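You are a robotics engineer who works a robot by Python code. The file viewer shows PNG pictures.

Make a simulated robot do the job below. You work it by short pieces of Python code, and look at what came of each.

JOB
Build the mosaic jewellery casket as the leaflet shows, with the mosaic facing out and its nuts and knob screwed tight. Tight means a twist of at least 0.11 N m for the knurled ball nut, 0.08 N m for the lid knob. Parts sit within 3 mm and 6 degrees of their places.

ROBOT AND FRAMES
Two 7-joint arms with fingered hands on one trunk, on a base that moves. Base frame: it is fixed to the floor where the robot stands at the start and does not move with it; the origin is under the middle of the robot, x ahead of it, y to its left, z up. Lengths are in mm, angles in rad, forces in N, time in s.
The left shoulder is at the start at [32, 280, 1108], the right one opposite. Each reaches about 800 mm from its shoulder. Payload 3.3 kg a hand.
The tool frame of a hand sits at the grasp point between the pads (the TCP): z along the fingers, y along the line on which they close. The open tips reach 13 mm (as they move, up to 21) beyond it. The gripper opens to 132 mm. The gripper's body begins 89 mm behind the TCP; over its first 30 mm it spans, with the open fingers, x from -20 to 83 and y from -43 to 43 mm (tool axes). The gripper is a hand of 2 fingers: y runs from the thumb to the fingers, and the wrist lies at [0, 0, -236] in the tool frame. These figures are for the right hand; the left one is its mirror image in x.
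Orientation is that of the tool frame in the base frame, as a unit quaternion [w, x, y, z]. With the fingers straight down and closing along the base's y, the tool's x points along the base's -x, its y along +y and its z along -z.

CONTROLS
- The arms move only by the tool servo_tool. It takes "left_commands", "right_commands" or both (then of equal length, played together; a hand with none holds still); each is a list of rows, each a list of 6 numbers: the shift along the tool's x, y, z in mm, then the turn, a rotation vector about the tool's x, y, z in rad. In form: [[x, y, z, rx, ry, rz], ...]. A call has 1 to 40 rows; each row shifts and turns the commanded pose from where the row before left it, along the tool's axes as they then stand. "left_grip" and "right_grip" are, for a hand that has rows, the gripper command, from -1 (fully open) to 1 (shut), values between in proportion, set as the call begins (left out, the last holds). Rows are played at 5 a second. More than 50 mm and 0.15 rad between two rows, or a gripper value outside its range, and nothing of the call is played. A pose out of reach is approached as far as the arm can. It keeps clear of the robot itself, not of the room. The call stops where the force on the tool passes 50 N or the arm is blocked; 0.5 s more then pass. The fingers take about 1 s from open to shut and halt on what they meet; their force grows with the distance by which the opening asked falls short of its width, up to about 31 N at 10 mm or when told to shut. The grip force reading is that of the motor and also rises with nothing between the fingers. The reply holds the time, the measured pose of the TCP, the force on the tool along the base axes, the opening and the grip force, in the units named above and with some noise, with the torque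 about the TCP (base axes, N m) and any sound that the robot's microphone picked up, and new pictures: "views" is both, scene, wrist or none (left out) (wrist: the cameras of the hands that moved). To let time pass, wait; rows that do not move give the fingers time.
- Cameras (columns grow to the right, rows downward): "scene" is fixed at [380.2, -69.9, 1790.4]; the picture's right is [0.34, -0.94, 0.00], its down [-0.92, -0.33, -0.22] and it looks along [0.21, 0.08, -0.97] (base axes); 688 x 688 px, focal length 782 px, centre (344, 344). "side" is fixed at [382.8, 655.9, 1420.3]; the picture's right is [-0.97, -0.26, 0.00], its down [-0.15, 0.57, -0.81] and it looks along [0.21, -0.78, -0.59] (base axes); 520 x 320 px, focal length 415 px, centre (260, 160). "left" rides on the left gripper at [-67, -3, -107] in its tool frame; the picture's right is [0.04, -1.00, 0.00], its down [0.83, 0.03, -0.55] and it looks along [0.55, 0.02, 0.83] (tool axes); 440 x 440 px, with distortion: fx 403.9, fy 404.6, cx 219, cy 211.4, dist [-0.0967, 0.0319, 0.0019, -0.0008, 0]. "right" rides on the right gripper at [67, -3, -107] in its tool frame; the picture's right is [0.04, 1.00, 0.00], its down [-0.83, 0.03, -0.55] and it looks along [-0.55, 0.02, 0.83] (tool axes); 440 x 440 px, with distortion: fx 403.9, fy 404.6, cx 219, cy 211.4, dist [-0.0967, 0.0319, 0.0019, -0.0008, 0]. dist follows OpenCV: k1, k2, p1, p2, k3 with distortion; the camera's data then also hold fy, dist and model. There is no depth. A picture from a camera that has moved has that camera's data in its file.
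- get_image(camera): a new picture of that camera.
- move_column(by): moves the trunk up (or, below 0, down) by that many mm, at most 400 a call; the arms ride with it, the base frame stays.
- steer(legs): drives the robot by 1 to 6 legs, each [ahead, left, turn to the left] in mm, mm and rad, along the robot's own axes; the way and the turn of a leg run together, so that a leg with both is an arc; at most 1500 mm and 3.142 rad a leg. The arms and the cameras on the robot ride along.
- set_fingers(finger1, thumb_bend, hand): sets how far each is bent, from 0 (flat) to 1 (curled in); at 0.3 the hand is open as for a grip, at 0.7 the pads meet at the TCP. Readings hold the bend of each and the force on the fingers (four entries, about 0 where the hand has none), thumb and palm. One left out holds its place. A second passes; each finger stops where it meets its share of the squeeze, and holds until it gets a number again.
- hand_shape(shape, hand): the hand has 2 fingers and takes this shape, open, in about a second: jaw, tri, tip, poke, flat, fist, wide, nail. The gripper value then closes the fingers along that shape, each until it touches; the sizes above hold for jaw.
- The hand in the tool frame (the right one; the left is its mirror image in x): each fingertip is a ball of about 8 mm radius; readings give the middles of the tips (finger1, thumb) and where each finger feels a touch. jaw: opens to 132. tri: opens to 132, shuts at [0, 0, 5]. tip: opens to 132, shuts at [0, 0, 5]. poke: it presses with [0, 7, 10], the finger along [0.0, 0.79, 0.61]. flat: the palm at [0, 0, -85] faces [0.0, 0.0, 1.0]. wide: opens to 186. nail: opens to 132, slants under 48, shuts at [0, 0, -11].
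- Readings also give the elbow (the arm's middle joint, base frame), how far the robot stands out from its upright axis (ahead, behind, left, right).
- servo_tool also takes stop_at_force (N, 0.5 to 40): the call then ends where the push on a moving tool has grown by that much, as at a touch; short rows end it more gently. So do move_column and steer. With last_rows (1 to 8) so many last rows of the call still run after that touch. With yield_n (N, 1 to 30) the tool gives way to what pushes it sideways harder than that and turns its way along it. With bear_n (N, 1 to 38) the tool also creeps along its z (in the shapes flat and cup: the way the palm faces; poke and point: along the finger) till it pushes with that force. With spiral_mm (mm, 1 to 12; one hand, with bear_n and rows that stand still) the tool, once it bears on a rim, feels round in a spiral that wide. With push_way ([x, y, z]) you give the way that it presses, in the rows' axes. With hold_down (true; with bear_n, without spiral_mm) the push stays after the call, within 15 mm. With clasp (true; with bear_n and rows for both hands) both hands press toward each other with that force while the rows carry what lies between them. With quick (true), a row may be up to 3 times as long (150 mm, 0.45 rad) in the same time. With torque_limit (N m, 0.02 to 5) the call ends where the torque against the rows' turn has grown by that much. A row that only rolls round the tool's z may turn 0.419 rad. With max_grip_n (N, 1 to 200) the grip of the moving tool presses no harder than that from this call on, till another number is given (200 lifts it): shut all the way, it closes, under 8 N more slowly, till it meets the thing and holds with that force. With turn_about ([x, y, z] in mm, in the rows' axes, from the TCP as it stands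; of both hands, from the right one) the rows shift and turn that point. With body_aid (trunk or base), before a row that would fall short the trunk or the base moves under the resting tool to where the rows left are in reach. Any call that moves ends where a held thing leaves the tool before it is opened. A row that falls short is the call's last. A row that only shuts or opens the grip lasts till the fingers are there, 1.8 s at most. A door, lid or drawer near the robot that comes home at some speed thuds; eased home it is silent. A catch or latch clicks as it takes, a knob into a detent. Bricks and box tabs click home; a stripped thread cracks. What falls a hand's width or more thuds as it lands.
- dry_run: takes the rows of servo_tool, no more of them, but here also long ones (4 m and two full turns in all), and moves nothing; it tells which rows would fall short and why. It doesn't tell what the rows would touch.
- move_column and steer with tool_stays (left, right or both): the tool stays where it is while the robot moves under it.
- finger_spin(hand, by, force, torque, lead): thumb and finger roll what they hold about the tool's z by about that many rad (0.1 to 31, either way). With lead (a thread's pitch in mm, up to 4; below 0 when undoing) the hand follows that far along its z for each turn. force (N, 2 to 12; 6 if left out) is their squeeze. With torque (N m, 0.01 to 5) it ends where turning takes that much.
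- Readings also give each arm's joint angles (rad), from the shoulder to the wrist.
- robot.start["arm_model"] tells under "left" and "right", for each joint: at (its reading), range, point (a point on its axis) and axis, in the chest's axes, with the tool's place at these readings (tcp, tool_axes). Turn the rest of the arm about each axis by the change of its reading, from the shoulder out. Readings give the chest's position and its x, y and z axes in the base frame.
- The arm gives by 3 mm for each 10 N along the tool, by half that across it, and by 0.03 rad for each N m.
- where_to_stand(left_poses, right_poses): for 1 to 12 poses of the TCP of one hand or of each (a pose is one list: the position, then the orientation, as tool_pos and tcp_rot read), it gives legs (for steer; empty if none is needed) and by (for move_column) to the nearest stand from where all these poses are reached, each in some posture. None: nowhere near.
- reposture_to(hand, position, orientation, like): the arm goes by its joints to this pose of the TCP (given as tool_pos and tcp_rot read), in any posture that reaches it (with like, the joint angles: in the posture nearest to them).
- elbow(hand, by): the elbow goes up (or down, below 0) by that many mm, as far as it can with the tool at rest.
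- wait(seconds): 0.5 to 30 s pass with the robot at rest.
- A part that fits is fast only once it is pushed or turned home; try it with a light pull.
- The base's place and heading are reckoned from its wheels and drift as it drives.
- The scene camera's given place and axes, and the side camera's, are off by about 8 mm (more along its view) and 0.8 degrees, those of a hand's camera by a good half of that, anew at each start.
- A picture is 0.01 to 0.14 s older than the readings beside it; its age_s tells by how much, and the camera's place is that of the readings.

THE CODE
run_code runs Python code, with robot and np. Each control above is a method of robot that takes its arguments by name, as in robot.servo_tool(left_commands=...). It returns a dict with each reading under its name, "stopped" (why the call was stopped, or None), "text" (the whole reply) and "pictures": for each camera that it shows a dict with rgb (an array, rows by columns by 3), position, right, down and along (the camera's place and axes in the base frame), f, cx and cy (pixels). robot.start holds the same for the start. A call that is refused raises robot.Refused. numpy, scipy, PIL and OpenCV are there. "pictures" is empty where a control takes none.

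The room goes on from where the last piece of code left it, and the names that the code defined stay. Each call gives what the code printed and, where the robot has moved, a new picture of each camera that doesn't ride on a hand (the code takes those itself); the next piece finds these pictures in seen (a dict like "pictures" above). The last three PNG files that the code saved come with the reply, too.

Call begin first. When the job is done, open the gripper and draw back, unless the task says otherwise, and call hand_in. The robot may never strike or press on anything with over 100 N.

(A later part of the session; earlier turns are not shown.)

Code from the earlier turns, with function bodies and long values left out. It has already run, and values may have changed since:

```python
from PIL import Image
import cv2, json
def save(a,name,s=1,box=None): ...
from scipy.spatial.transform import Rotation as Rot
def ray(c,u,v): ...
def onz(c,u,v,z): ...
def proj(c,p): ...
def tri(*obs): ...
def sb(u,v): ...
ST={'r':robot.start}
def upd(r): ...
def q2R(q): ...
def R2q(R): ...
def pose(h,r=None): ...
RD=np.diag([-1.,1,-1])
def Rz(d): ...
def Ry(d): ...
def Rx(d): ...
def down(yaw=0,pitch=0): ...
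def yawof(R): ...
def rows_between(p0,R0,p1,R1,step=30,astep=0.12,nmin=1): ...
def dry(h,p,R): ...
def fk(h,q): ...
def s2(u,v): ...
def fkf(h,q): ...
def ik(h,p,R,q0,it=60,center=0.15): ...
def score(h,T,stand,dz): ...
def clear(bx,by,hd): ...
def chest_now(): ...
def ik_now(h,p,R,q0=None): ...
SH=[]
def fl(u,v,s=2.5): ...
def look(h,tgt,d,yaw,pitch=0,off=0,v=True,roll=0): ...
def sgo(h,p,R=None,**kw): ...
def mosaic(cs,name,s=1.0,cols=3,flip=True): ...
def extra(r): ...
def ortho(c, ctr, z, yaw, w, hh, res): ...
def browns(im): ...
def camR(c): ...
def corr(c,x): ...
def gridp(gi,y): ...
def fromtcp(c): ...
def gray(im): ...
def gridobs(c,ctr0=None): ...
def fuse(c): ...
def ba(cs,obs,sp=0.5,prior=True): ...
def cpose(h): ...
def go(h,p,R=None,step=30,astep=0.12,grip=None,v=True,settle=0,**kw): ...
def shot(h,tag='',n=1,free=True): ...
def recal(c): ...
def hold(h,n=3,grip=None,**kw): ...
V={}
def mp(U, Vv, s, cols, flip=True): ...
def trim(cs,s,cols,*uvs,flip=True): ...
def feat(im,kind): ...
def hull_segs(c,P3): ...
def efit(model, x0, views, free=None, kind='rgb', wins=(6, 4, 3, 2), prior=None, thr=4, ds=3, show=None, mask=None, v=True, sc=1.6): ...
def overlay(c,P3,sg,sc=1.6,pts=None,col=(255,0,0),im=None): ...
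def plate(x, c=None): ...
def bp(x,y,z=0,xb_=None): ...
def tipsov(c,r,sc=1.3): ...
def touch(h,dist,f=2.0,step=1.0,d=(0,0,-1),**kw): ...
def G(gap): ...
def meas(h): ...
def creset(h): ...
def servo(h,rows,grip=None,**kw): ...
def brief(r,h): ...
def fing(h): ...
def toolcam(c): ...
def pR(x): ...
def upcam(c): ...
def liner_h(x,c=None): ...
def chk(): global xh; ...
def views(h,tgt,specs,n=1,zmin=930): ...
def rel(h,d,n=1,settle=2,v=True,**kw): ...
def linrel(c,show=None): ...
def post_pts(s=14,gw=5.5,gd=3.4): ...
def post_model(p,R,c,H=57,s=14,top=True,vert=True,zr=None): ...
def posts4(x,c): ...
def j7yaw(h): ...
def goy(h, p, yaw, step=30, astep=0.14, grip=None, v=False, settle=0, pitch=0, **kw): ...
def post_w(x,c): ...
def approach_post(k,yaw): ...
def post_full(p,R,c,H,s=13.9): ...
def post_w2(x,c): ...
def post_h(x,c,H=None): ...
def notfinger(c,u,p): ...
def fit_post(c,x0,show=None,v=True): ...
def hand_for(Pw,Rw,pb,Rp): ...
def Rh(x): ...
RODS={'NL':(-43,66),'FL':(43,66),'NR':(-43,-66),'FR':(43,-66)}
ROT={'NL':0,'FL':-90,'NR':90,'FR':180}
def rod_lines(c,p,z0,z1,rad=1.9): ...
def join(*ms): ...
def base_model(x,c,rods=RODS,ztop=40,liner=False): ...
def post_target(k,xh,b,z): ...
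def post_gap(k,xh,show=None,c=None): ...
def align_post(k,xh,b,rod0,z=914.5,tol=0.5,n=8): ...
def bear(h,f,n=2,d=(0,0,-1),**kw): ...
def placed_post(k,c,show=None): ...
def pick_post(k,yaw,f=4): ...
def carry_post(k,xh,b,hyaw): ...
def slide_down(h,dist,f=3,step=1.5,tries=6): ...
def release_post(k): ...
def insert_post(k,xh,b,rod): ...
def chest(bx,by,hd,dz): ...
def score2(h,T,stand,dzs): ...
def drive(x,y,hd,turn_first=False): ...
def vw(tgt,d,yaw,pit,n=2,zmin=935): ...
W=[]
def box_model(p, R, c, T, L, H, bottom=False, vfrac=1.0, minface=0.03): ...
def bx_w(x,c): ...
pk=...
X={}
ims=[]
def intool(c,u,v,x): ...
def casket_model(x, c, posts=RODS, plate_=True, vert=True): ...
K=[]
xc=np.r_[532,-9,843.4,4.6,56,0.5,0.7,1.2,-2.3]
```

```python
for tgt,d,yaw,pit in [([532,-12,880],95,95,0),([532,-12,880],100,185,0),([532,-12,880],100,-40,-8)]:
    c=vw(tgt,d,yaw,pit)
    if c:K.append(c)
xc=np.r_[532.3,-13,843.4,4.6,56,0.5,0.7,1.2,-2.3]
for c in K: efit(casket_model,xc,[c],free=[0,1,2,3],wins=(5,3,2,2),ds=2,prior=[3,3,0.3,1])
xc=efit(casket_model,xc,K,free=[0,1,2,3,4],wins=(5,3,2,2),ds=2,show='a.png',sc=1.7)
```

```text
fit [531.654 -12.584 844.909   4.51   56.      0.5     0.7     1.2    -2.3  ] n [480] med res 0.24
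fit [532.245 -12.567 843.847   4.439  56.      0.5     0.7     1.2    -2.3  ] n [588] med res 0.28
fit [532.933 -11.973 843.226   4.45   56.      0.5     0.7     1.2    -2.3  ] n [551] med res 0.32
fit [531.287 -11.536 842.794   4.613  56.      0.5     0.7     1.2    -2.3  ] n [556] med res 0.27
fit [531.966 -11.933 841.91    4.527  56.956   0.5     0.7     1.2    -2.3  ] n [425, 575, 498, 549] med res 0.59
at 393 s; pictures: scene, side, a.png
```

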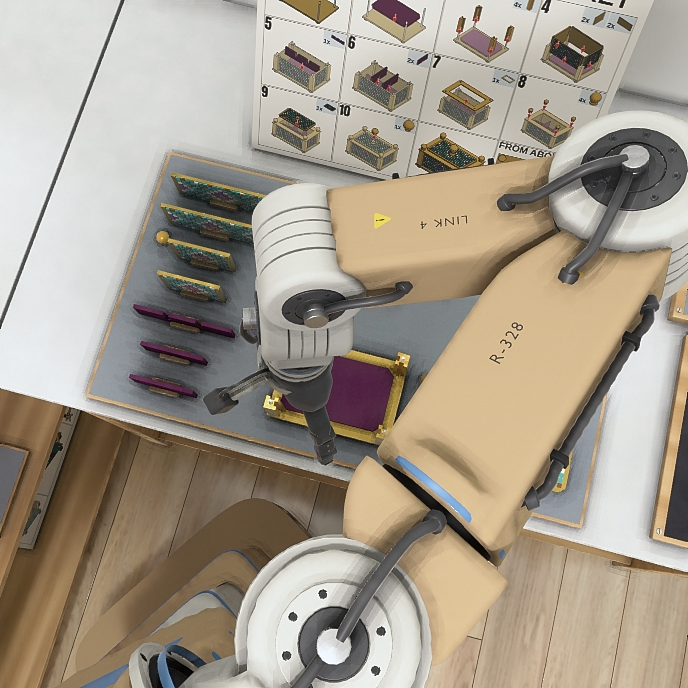

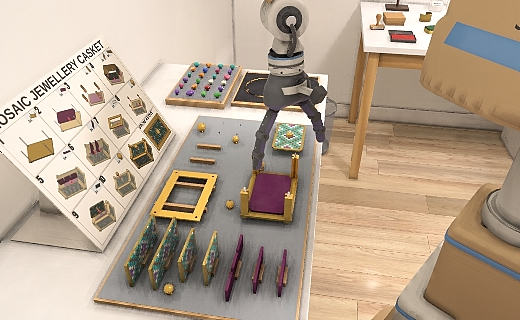

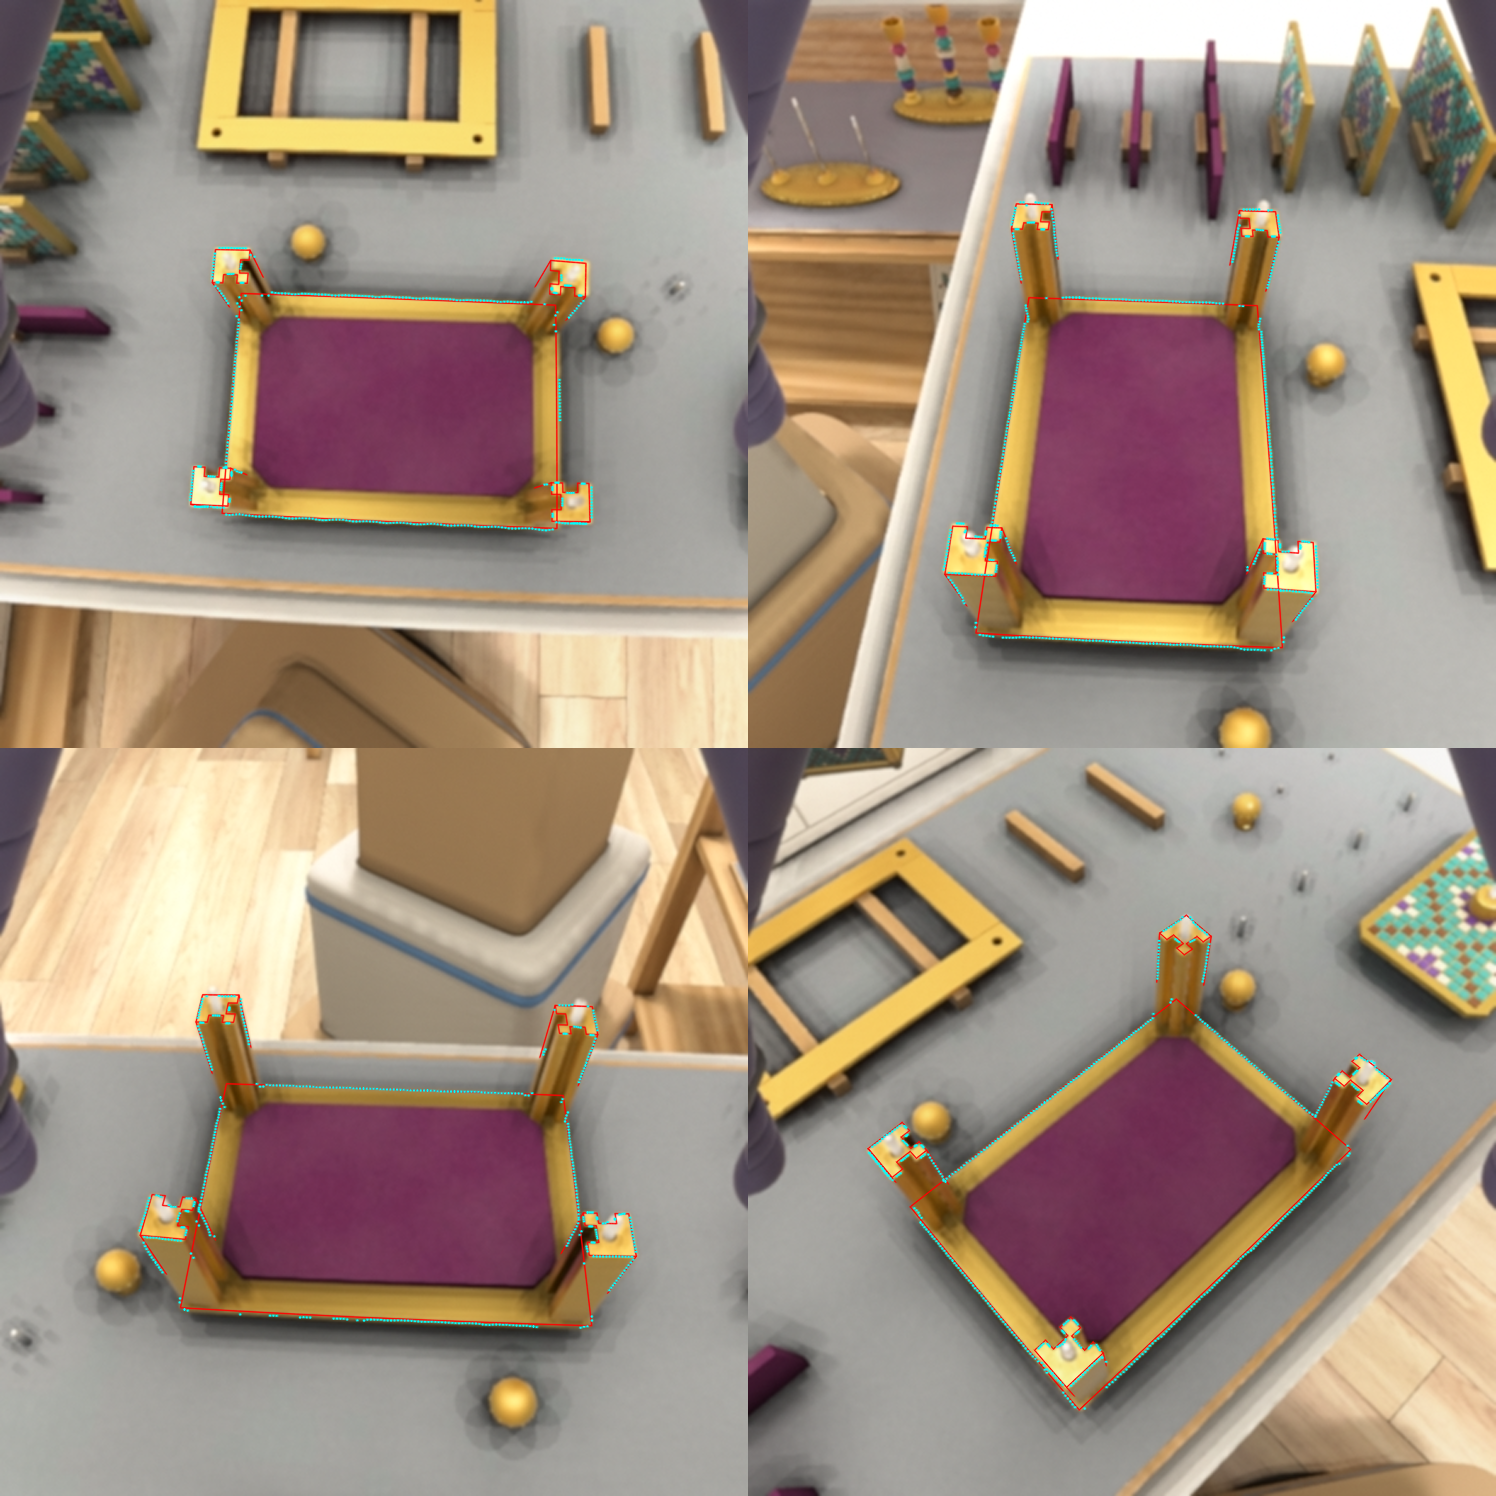

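```python
xb=np.r_[532.0,-12.1,843.2,4.5,103.5,149.4,2,0];xc[:4]=xb[:4];xc[4]=55.9
WH=53.0
def approach_wall(k,yaw,depth=9,gap=18):
    x=X[k];goy('right',[x[0],x[1],x[2]+75],yaw,grip=G(gap))
    go('right',[x[0],x[1],x[2]+22],step=15,settle=2,v=False);c=shot('right',n=2)
    y=efit(bx_w,x,[c],free=[0,1,3],wins=(5,3,2,2),ds=2,mask=notfinger,thr=2)
    P=(x[:2]+y[:2])/2
    r=go('right',[P[0],P[1],x[2]-depth+5],step=4,settle=2,stop_at_force=3);c2=shot('right',n=2)
    y=efit(bx_w,y,[c2],free=[0,1,3],wins=(5,3,2,2),ds=2,mask=notfinger,thr=2)
    print('in tool',c2['Rt'].T@(y[:3]-c2['tcp']));fing('right')
    return c2,y
c2,y=approach_wall('shortB',94.5)
def wall_h(x,c): return box_model(x[:3],Rx(x[3])@Ry(x[4])@Rz(x[5]),c,x[6],x[7],x[8],bottom=True)
xw=efit(wall_h,[0,0,4,0,0,-90,4.2,77.8,53],[upcam(c2)],free=[0,1,2,3,5,6,8],wins=(5,3,2,2),ds=1.5,mask=notfinger,thr=2,show='a.png',sc=2.6,prior=[3,3,1,3,3,0.5,3])
```

```text
fit [590.662 198.877 884.553   4.58    4.254  77.851  55.   ] n [199] med res 0.32
t400 r cmd[591.  198.4 880.6] meas[590.9 198.1 881.3] yaw94.5 tilt0.1 F[0.12, 0.48, -0.18] M[-0.03, 0.01, 0.0] gap17.5 gf0.0 
fit [590.531 198.386 884.553   4.577   4.254  77.851  55.   ] n [231] med res 0.44
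in tool [-0.222  0.367 -3.49 ]
   tips [[-0.1, 17.0, 4.9], [-0.5, -17.4, 4.4]] touch None ff [0.0, 0.0, 0.1, 0.0, 0.1, 0.0]
fit [ -0.032   0.336   4.574  -0.29    0.    -90.019   3.964  77.8    56.765] n [347] med res 0.10
at 400 s; pictures: scene, side, a.png
```

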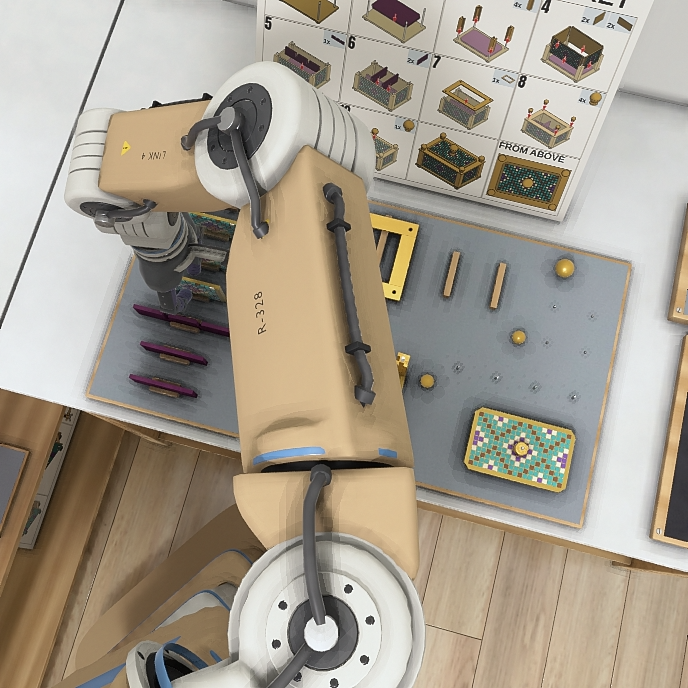

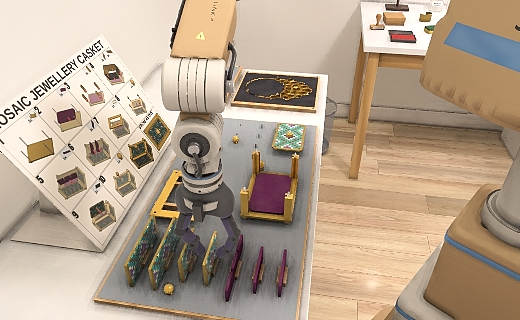

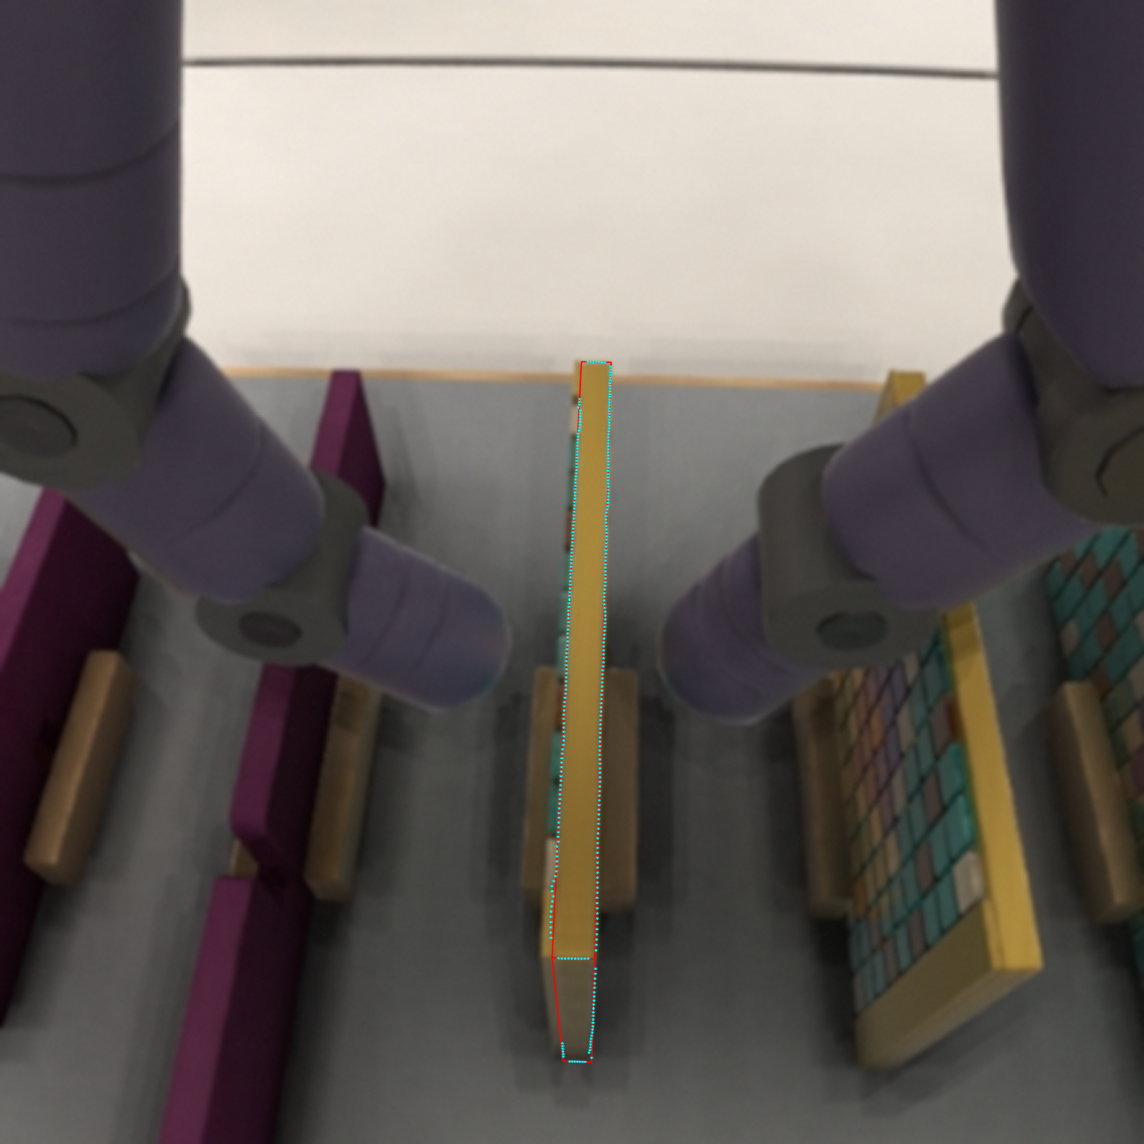

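```python
c3=shot('right',n=6)
def crop(c,box,s): 
    im=Image.fromarray(c['rgb'][::-1,::-1]).crop(box);return np.array(im.resize((int(im.width*s),int(im.height*s)),Image.BICUBIC))
a=crop(c3,(190,300,250,420),8);b_=crop(c3,(320,300,410,420),8);c_=crop(c3,(200,125,260,245),8)
save(np.clip(np.hstack([a,b_,c_]).astype(float)*1.5,0,255),'a.png')
save(np.hstack([crop(K[1],(100,290,170,370),9),crop(K[1],(285,300,355,380),9)]),'b.png')
```

```text
at 400 s; pictures: a.png, b.png
```

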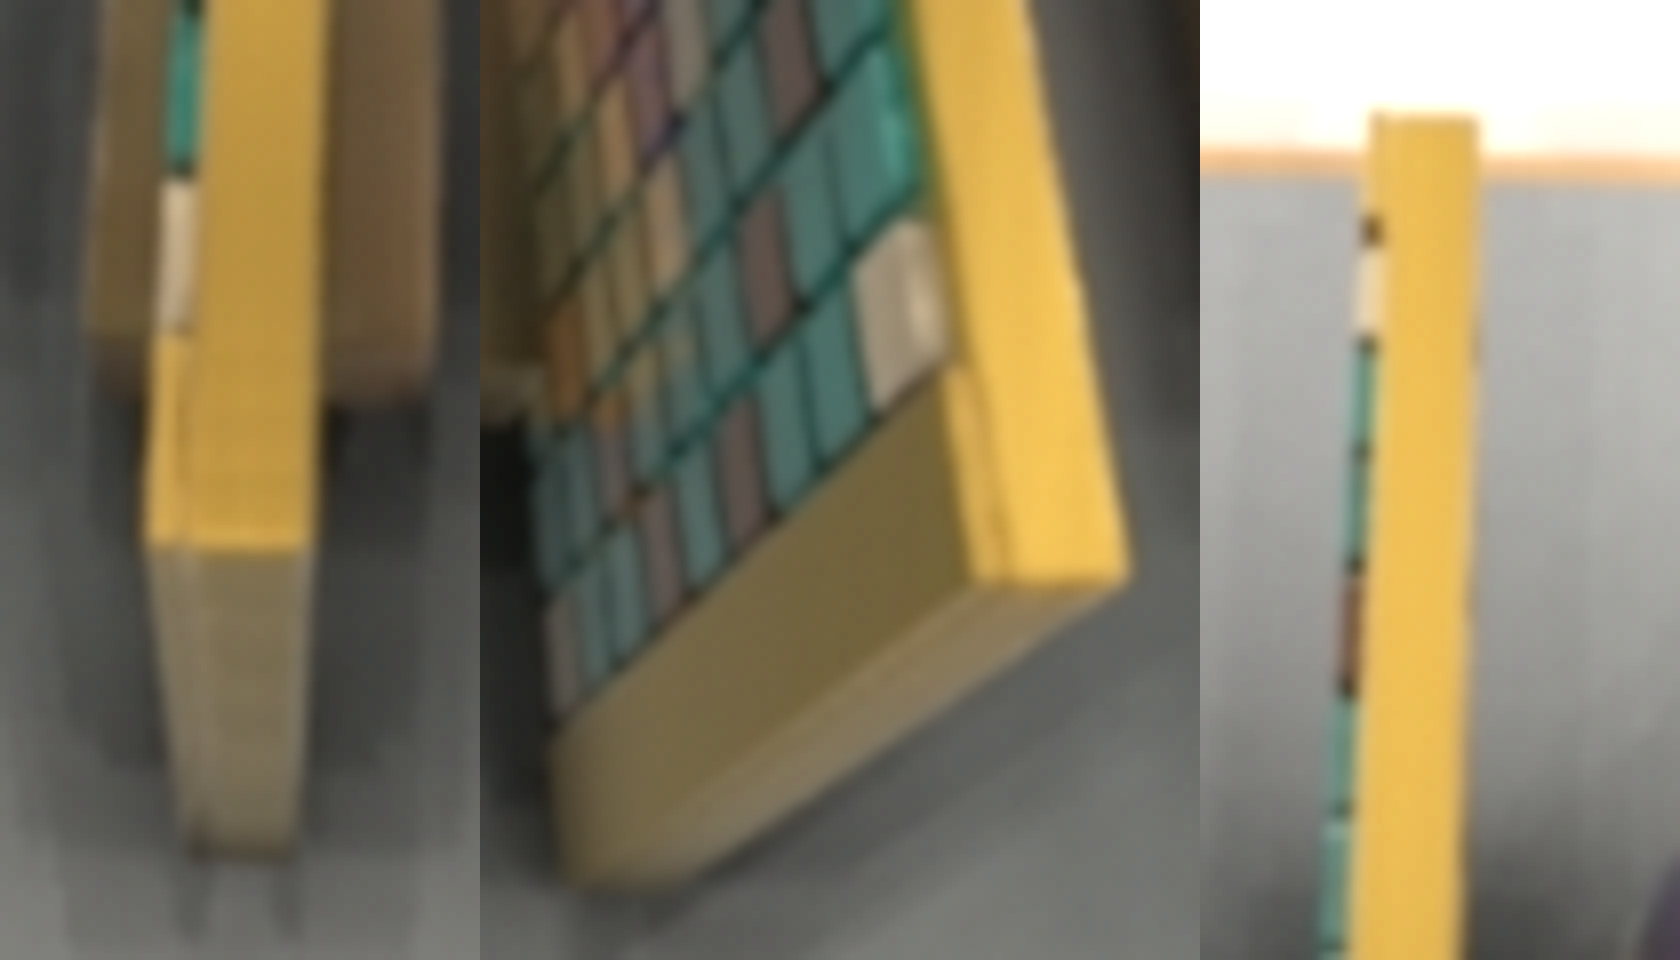

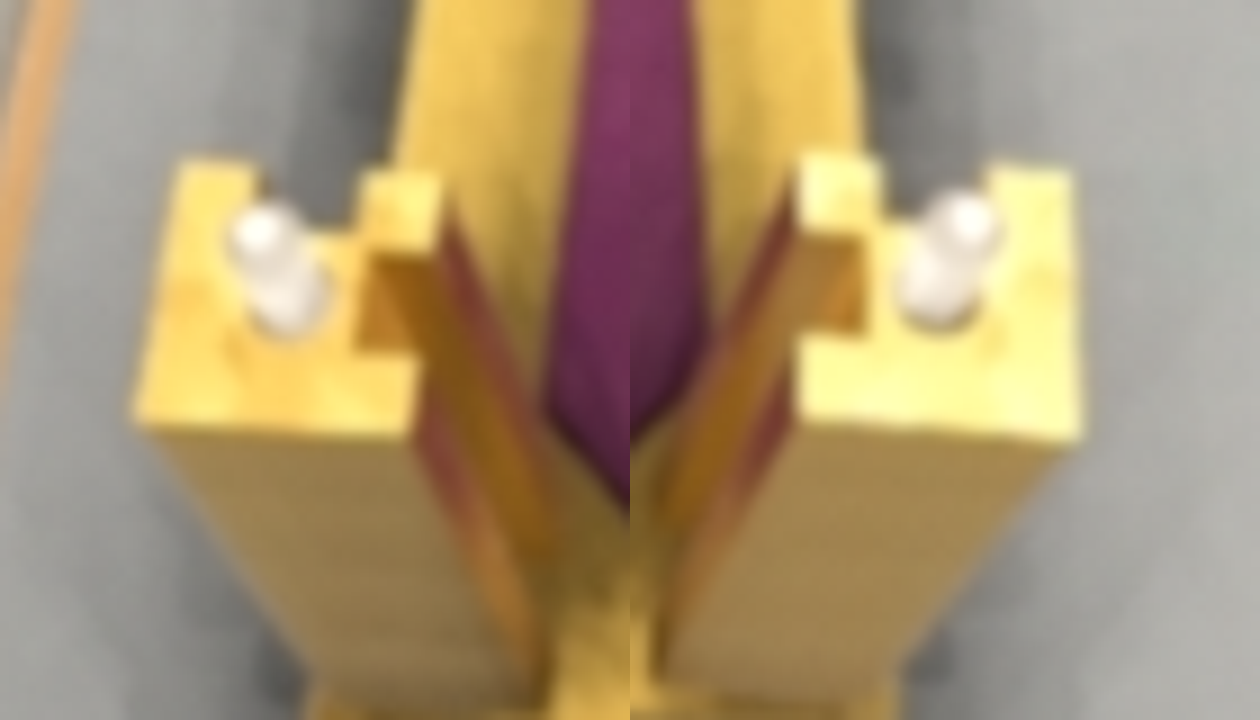

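```python
def wall_model(p,R,c,L,H=53.5,T=5.1,front=True):
    a=T/2;b=L/2
    P=np.array([(a,b,0),(-a,b,0),(-a,-b,0),(a,-b,0),(a,b,-H),(-a,b,-H),(-a,-b,-H),(a,-b,-H),(-a,b-6.5,0),(-a,-b+6.5,0)],float)
    vl=R.T@(c['position']-p);sg=[(3,0),(0,1),(2,3)]
    if front: sg+=[(1,8),(9,2)]
    if vl[1]<-b-5: sg+=[(3,7),(2,6),(6,7)]
    if vl[1]>b+5: sg+=[(0,4),(1,5),(4,5)]
    if vl[0]>a+1.5: sg+=[(4,7),(0,4),(3,7)]
    if vl[0]<-a-1.5: sg+=[(5,6),(1,5),(2,6)]
    return P@R.T+p,list(set(sg))
WL={'L':77.8,'H':53.5}
def wall_pose(x):
    # x: lateral, roll, pitch, yaw, along offset, height of top above the pivot
    R=Ry(x[2])@Rx(x[1])@Rz(x[3]);return np.array([0,x[0],-5.])+Ry(x[2])@Rx(x[1])@np.array([x[4],0,x[5]]),R
def wall_p(x,c): return wall_model(*wall_pose(x),c,WL['L'],WL['H'])
def fit_wall(c,x0,free=(0,1,2,3),show=None,prior=None,v=True,wins=(5,3,2,2)):
    pr=np.array([2,3,5,3,2,1.0])[list(free)] if prior is None else prior
    x=efit(wall_p,x0,[upcam(c)],free=free,wins=wins,ds=1.2,mask=notfinger,thr=2,show=show,sc=2.4,prior=pr,v=v)
    p,R=wall_pose(x);b=p+R@[0,0,-WL['H']]
    if v:print('   top',p,'bottom',b)
    return x,b,R
xw,b,Rw=fit_wall(c3,[0.8,0,0,-90,0,9.3],free=(0,1,3,4,5))
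r=hold('right',12,grip=1,max_grip_n=7);fing('right')
xw,b,Rw=fit_wall(shot('right',n=3),xw)
rel('right',[0,0,12],6,stop_at_force=8);xw,b,Rw=fit_wall(shot('right',n=3),xw)
rel('right',[0,0,75],6);fing('right');xw,b,Rw=fit_wall(shot('right',n=3),xw,show='a.png')
```

```text
fit [  0.874  -0.107   0.    -89.952  -0.09    9.637] n [324] med res 0.14
   top [-0.09   0.892  4.637] bottom [ -0.09    0.791 -48.863]
t403 r cmd[591.  198.4 880.6] meas[590.9 198.1 881.3] yaw94.5 tilt0.1 F[-0.13, 0.1, 0.11] M[-0.03, 0.03, 0.0] gap2.2 gf7.0 
   tips [[-0.2, 9.4, 5.1], [0.1, -8.3, 3.8]] touch [[0.2, 3.5, 5.0], [-0.5, -2.0, 3.5]] ff [6.0, 0.0, 0.1, 0.0, 5.9, 0.0]
fit [  1.15   -0.093   0.545 -89.336  -0.09    9.637] n [280] med res 0.49
   top [0.002 1.165 4.637] bottom [ -0.507   1.079 -48.86 ]
t405 r cmd[591.  198.4 892.6] meas[591.  198.3 892.3] yaw94.3 tilt0.1 F[0.2, 0.6, -1.04] M[0.01, -0.03, -0.05] gap2.2 gf6.9 
fit [  1.124  -0.123   0.662 -89.367  -0.09    9.637] n [269] med res 0.51
   top [0.022 1.145 4.637] bottom [ -0.596   1.03  -48.859]
t407 r cmd[591.  198.4 967.6] meas[590.9 198.3 967.5] yaw94.5 tilt0.2 F[0.33, -0.38, -0.97] M[0.03, -0.01, 0.0] gap2.2 gf6.2 
   tips [[-0.2, 9.4, 5.1], [0.1, -8.3, 3.8]] touch [[0.4, 2.3, 4.9], [0.0, -2.6, 4.3]] ff [5.9, 0.1, 0.0, 0.0, 5.9, 0.1]
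fit [  1.169  -0.986   0.929 -89.978  -0.09    9.637] n [405] med res 0.34
   top [0.067 1.334 4.636] bottom [ -0.801   0.414 -48.849]
at 407 s; pictures: scene, side, a.png
```

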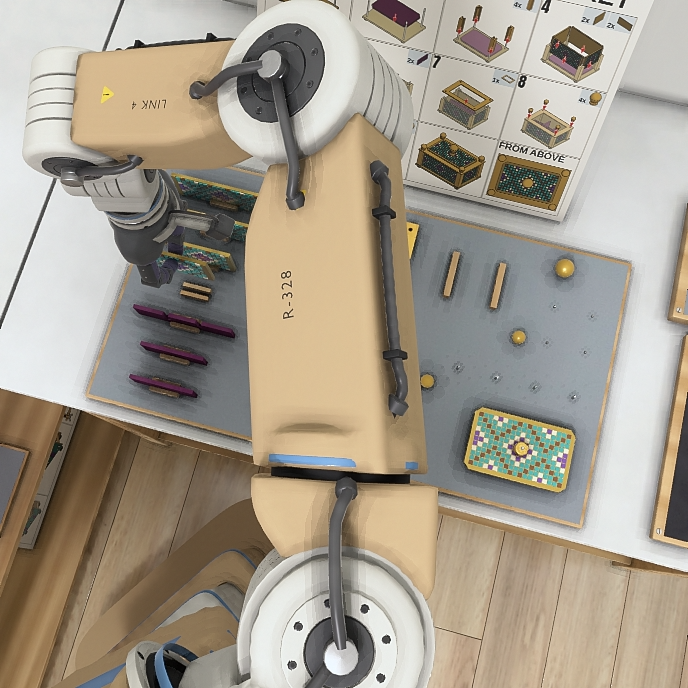

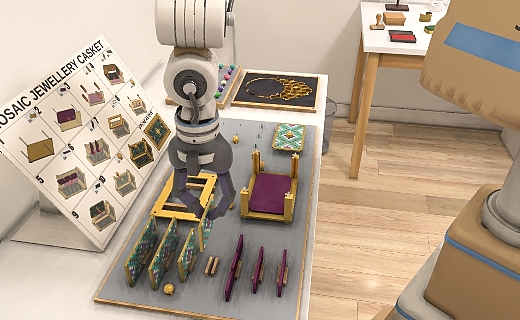

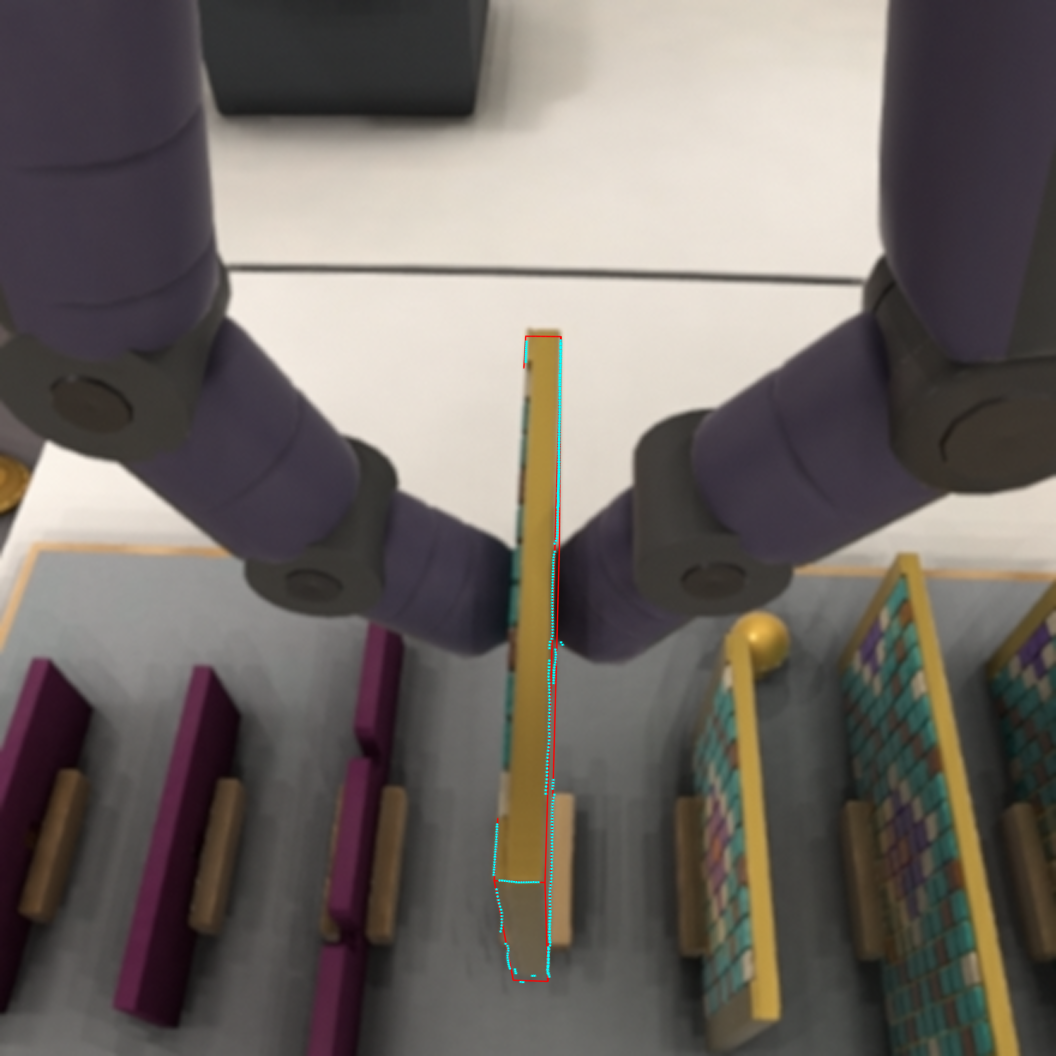

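```python
def wall_model(p,R,c,L,H=53.5,T=5.1,front=True):
    a=T/2;b=L/2
    P=np.array([(a,b,0),(-a,b,0),(-a,-b,0),(a,-b,0),(a,b,-H),(-a,b,-H),(-a,-b,-H),(a,-b,-H),(-a,b-6.5,0),(-a,-b+6.5,0)],float)
    vl=R.T@(c['position']-p);sg=[(3,0),(0,1),(2,3)]
    if front: sg+=[(1,8),(9,2)]
    if vl[1]<-b-5: sg+=[(3,7),(2,6),(6,7)]
    if vl[1]>b+5: sg+=[(0,4),(1,5),(4,5)]
    if vl[0]>a+4: sg+=[(4,7),(0,4),(3,7)]
    if vl[0]<-a-4: sg+=[(5,6),(1,5),(2,6)]
    return P@R.T+p,list(set(sg))
SIDE={'L':((0,66),-90,('NL','FL')),'R':((0,-66),90,('NR','FR')),'N':((-43,0),0,('NL','NR')),'F':((43,0),180,('FL','FR'))}
def wall_target(s,b,Rw,z,d=(0,0),dyaw=0,tilt=0):
    return hand_for(bp(*SIDE[s][0],0)+[d[0],d[1],z-xb[2]],Rz(xb[3]+SIDE[s][1]+dyaw)@Rx(tilt),b,Rw)
def notwall(xw):
    def m(c,u,p):
        if not notfinger(c,u,p):return False
        P,_=wall_p(xw,upcam(c));hl=cv2.convexHull(proj(upcam(c),P[:8]).astype(np.float32))
        return cv2.pointPolygonTest(hl,(float(u[0]),float(u[1])),True)<-3
    return m
def wall_gap(s,xw,show=None,free=(0,1,2,3),c=None,plate_=True):
    c=c or shot('right',n=3);xw,b,Rw=fit_wall(c,xw,free=free,v=False)
    x=efit(lambda x,c:casket_model(x,c,plate_=plate_),xc,[c],free=[0,1,2,3],wins=(4,3,2,2),ds=1.5,mask=notwall(xw),prior=[2,2,0.15,0.5],v=False)
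    Ru=c['Rt']@RD;pw=c['tcp']+Ru@b;Rc=Rz(x[3]+SIDE[s][1]);d=Rc.T@(pw-bp(*SIDE[s][0],x[4],x))
    e=Rot.from_matrix(Rc.T@Ru@Rw).as_euler('xyz',degrees=True)
    print('inhand',xw,'casket',x[:4],'\n   bottom rel (across, along, above post top)',d,'tilt in plane, roll, yaw',e)
    if show:
        im=overlay(c,*casket_model(x,c),sc=2.4,col=(0,255,0));save(overlay(upcam(c),*wall_p(xw,upcam(c)),sc=2.4,im=im),show)
    return xw,b,Rw,d,e,x
xw,b,Rw=fit_wall(SH[-1],xw,free=range(6))
p,R=cpose('right');go('right',[p[0],p[1],985],v=False)
p,R=wall_target('L',b,Rw,930);goy('right',p,4.5,step=20,astep=0.1)
p,R=wall_target('L',b,Rw,915);go('right',p,R,step=5,astep=0.03,settle=2)
xw,b,Rw,d,e,x=wall_gap('L',xw,'a.png',free=range(6))
```

```text
fit [  1.082  -1.225   0.106 -90.145  -0.021  10.452] n [289] med res 0.26
   top [-0.001  1.305  5.45 ] bottom [ -0.1     0.161 -48.038]
t412 r cmd[527.   52.5 963.2] meas[527.2  52.2 964.4] yaw4.5 tilt1.0 F[0.16, -0.53, -0.81] M[-0.04, -0.01, 0.02] gap2.2 gf6.5 
inhand [  1.067  -1.731   0.172 -90.121   0.021  10.638] casket [531.851 -11.827 843.166   4.624] 
   bottom rel (across, along, above post top) [ 0.959  0.305 17.08 ] tilt in plane, roll, yaw [-0.227 -0.605 -0.139]
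at 413 s; pictures: scene, side, a.png
```

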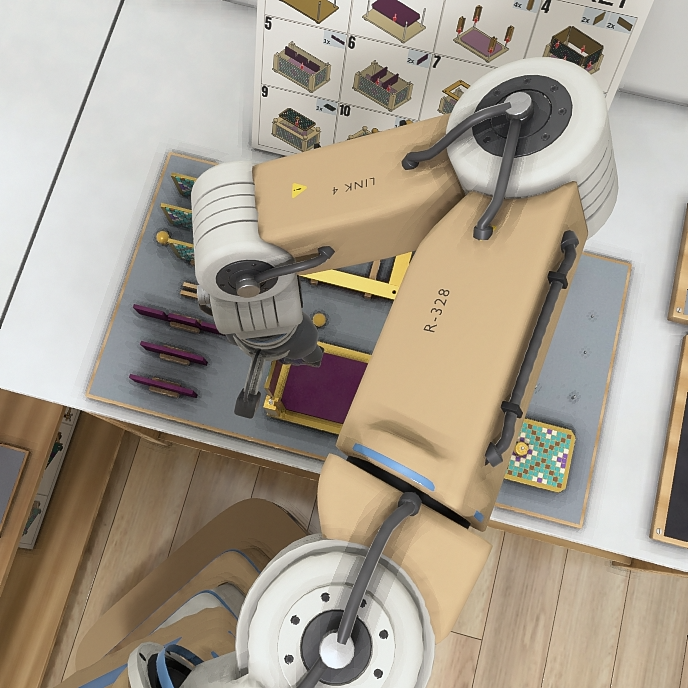

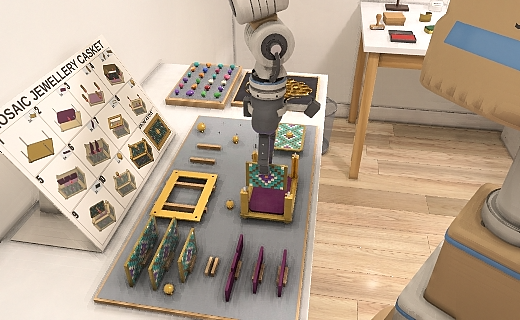

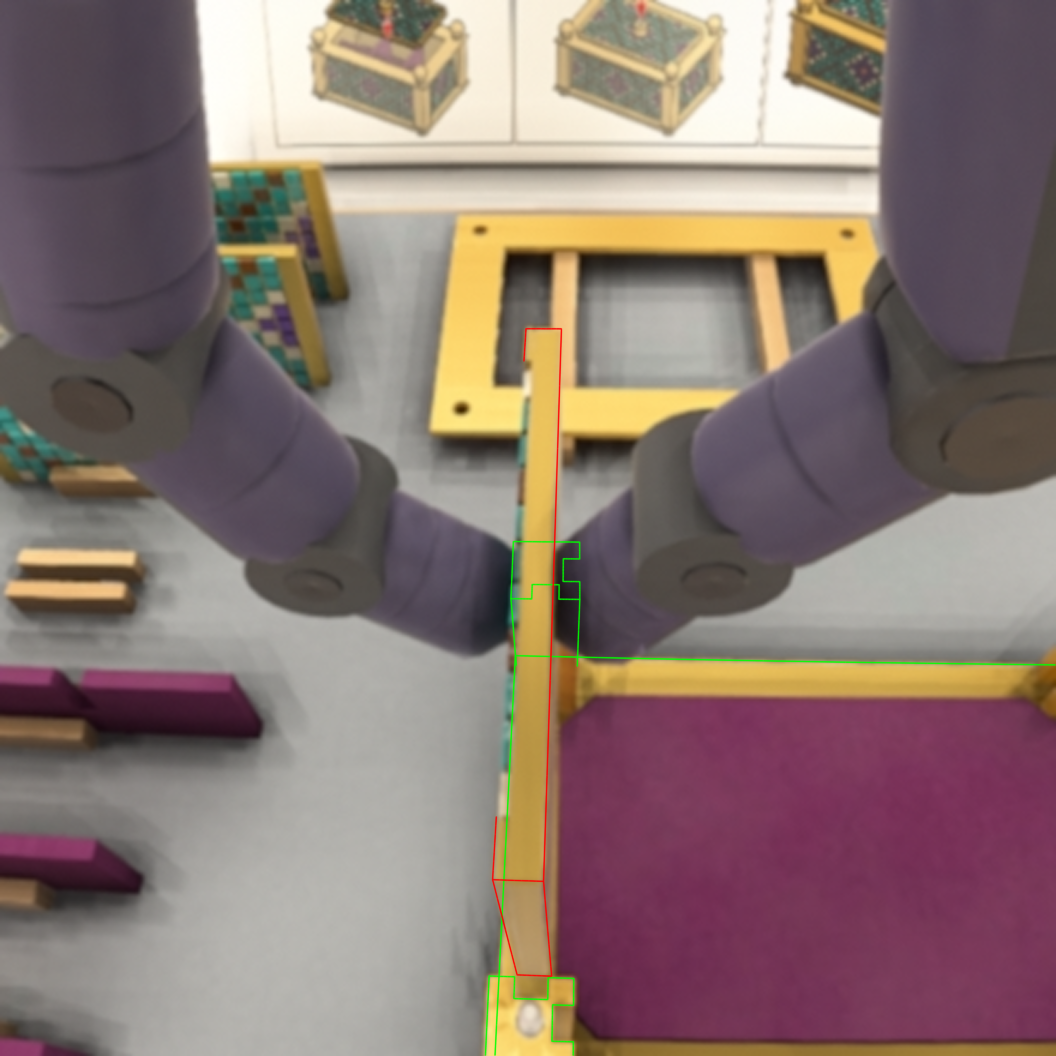

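```python
def align_wall(s,xw,b,Rw,z=902.0,tol=(0.28,0.45,0.3),n=10,tilt=0,free=(0,1,2,3),aim=(0,0),show='a.png'):
    bias=[np.zeros(3)]
    for i in range(n):
        m=np.mean(bias,0);Rc=Rz(xb[3]+SIDE[s][1]);dd=Rc@np.r_[np.array(aim)-m[:2],0]
        p,R=wall_target(s,b,Rw,z,dd,-m[2],tilt);r=go('right',p,R,step=3,astep=0.03,settle=2,v=False,stop_at_force=3)
        xw,b,Rw,d,e,x=wall_gap(s,xw,free=free,show=show)
        pc,Rcmd=cpose('right');dc=Rc.T@(pc+Rcmd@RD@b-bp(*SIDE[s][0]));ec=Rot.from_matrix(Rc.T@Rcmd@RD@Rw).as_euler('xyz',degrees=True)
        bias.append(np.r_[(d-dc)[:2],e[2]-ec[2]])
        if r['stopped']:break
        if abs(d[0]-aim[0])<tol[0] and abs(d[1]-aim[1])<tol[1] and abs(e[2])<tol[2]:break
    return xw,b,Rw,d,e
xw,b,Rw,d,e=align_wall('L',xw,b,Rw,z=902.5)
```

```text
inhand [  1.103  -1.488   0.203 -90.172   0.021  10.638] casket [531.863 -11.73  843.467   4.441] 
   bottom rel (across, along, above post top) [0.761 0.946 3.118] tilt in plane, roll, yaw [ 0.196  0.283 -0.15 ]
inhand [  1.099  -1.357   0.171 -90.188   0.021  10.638] casket [531.146 -12.096 844.494   4.295] 
   bottom rel (across, along, above post top) [-0.202  0.283  3.15 ] tilt in plane, roll, yaw [ 0.127  0.346 -0.05 ]
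at 415 s; pictures: scene, side, a.png
```

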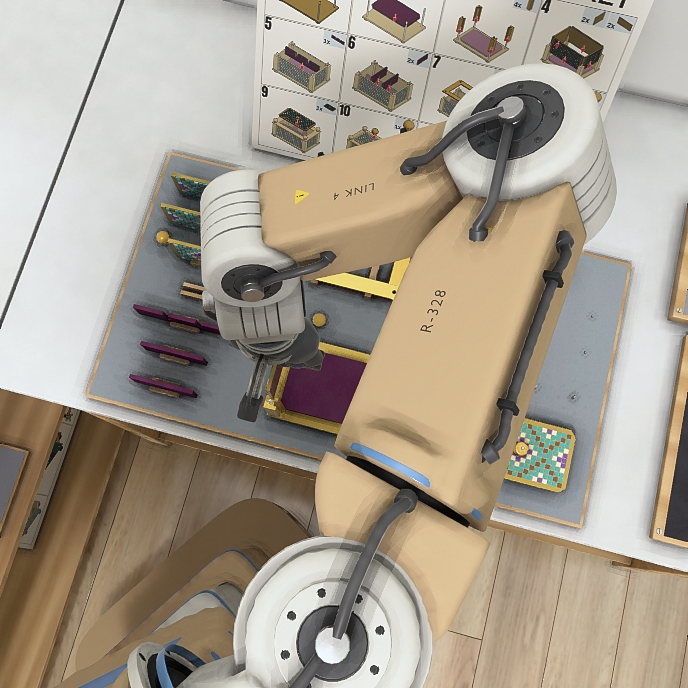

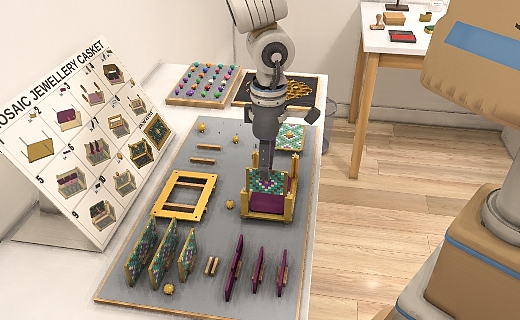

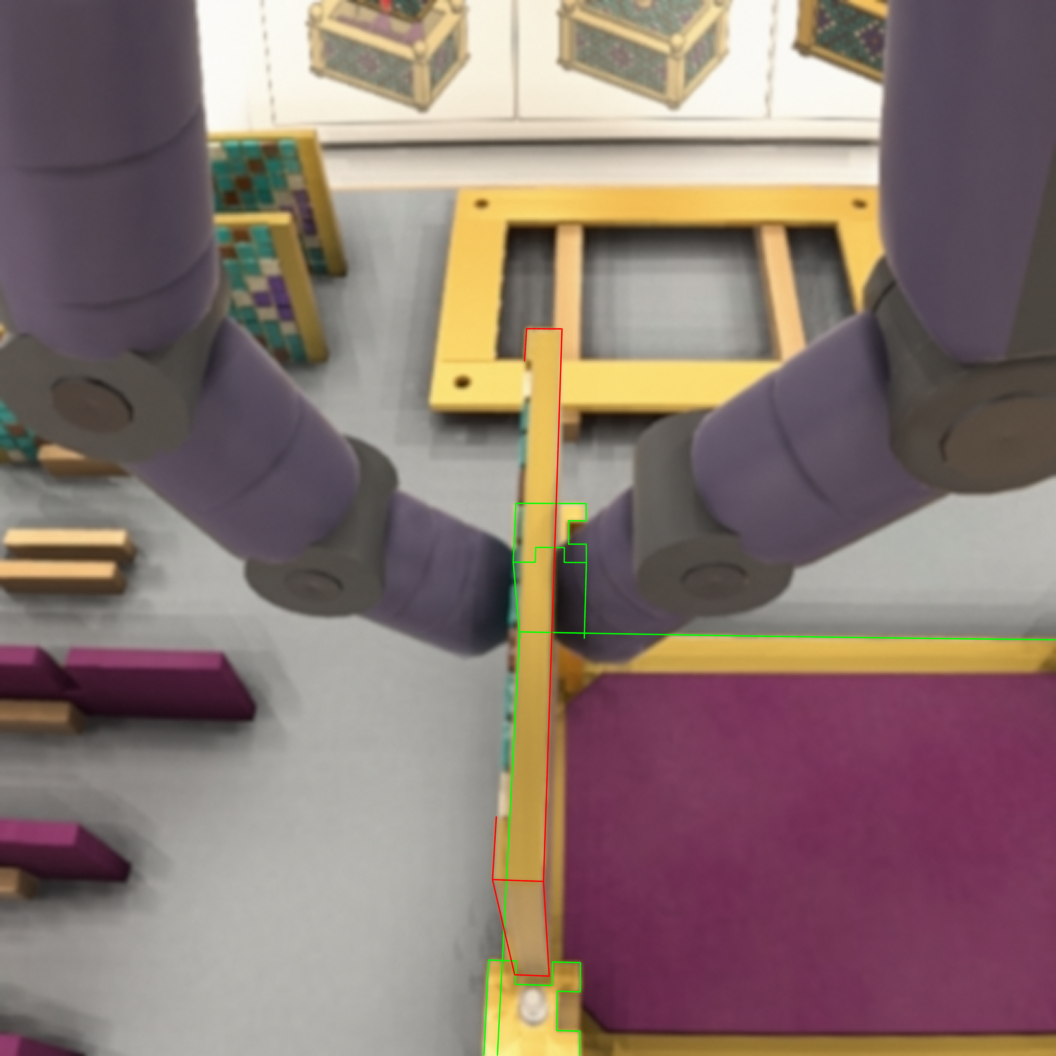

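```python
r=bear('right',2.0,12);fing('right')
xw,b,Rw,d,e,x=wall_gap('L',xw,'a.png')
```

```text
t418 r cmd[526.9  52.3 943.7] meas[526.9  52.3 943.7] yaw4.4 tilt1.8 F[-0.02, 0.05, -0.78] M[-0.03, -0.01, 0.02] gap2.2 gf6.9 
   tips [[-0.2, 9.4, 5.1], [0.1, -8.3, 3.8]] touch [[0.7, 3.0, 4.5], [-0.7, -1.6, 4.3]] ff [5.9, 0.1, 0.0, 0.1, 5.9, 0.0]
inhand [  1.074  -1.51    0.051 -90.183   0.021  10.638] casket [531.237 -12.335 843.769   4.335] 
   bottom rel (across, along, above post top) [-0.145  0.731 -3.768] tilt in plane, roll, yaw [ 0.217  0.241 -0.079]
at 418 s; pictures: scene, side, a.png
```

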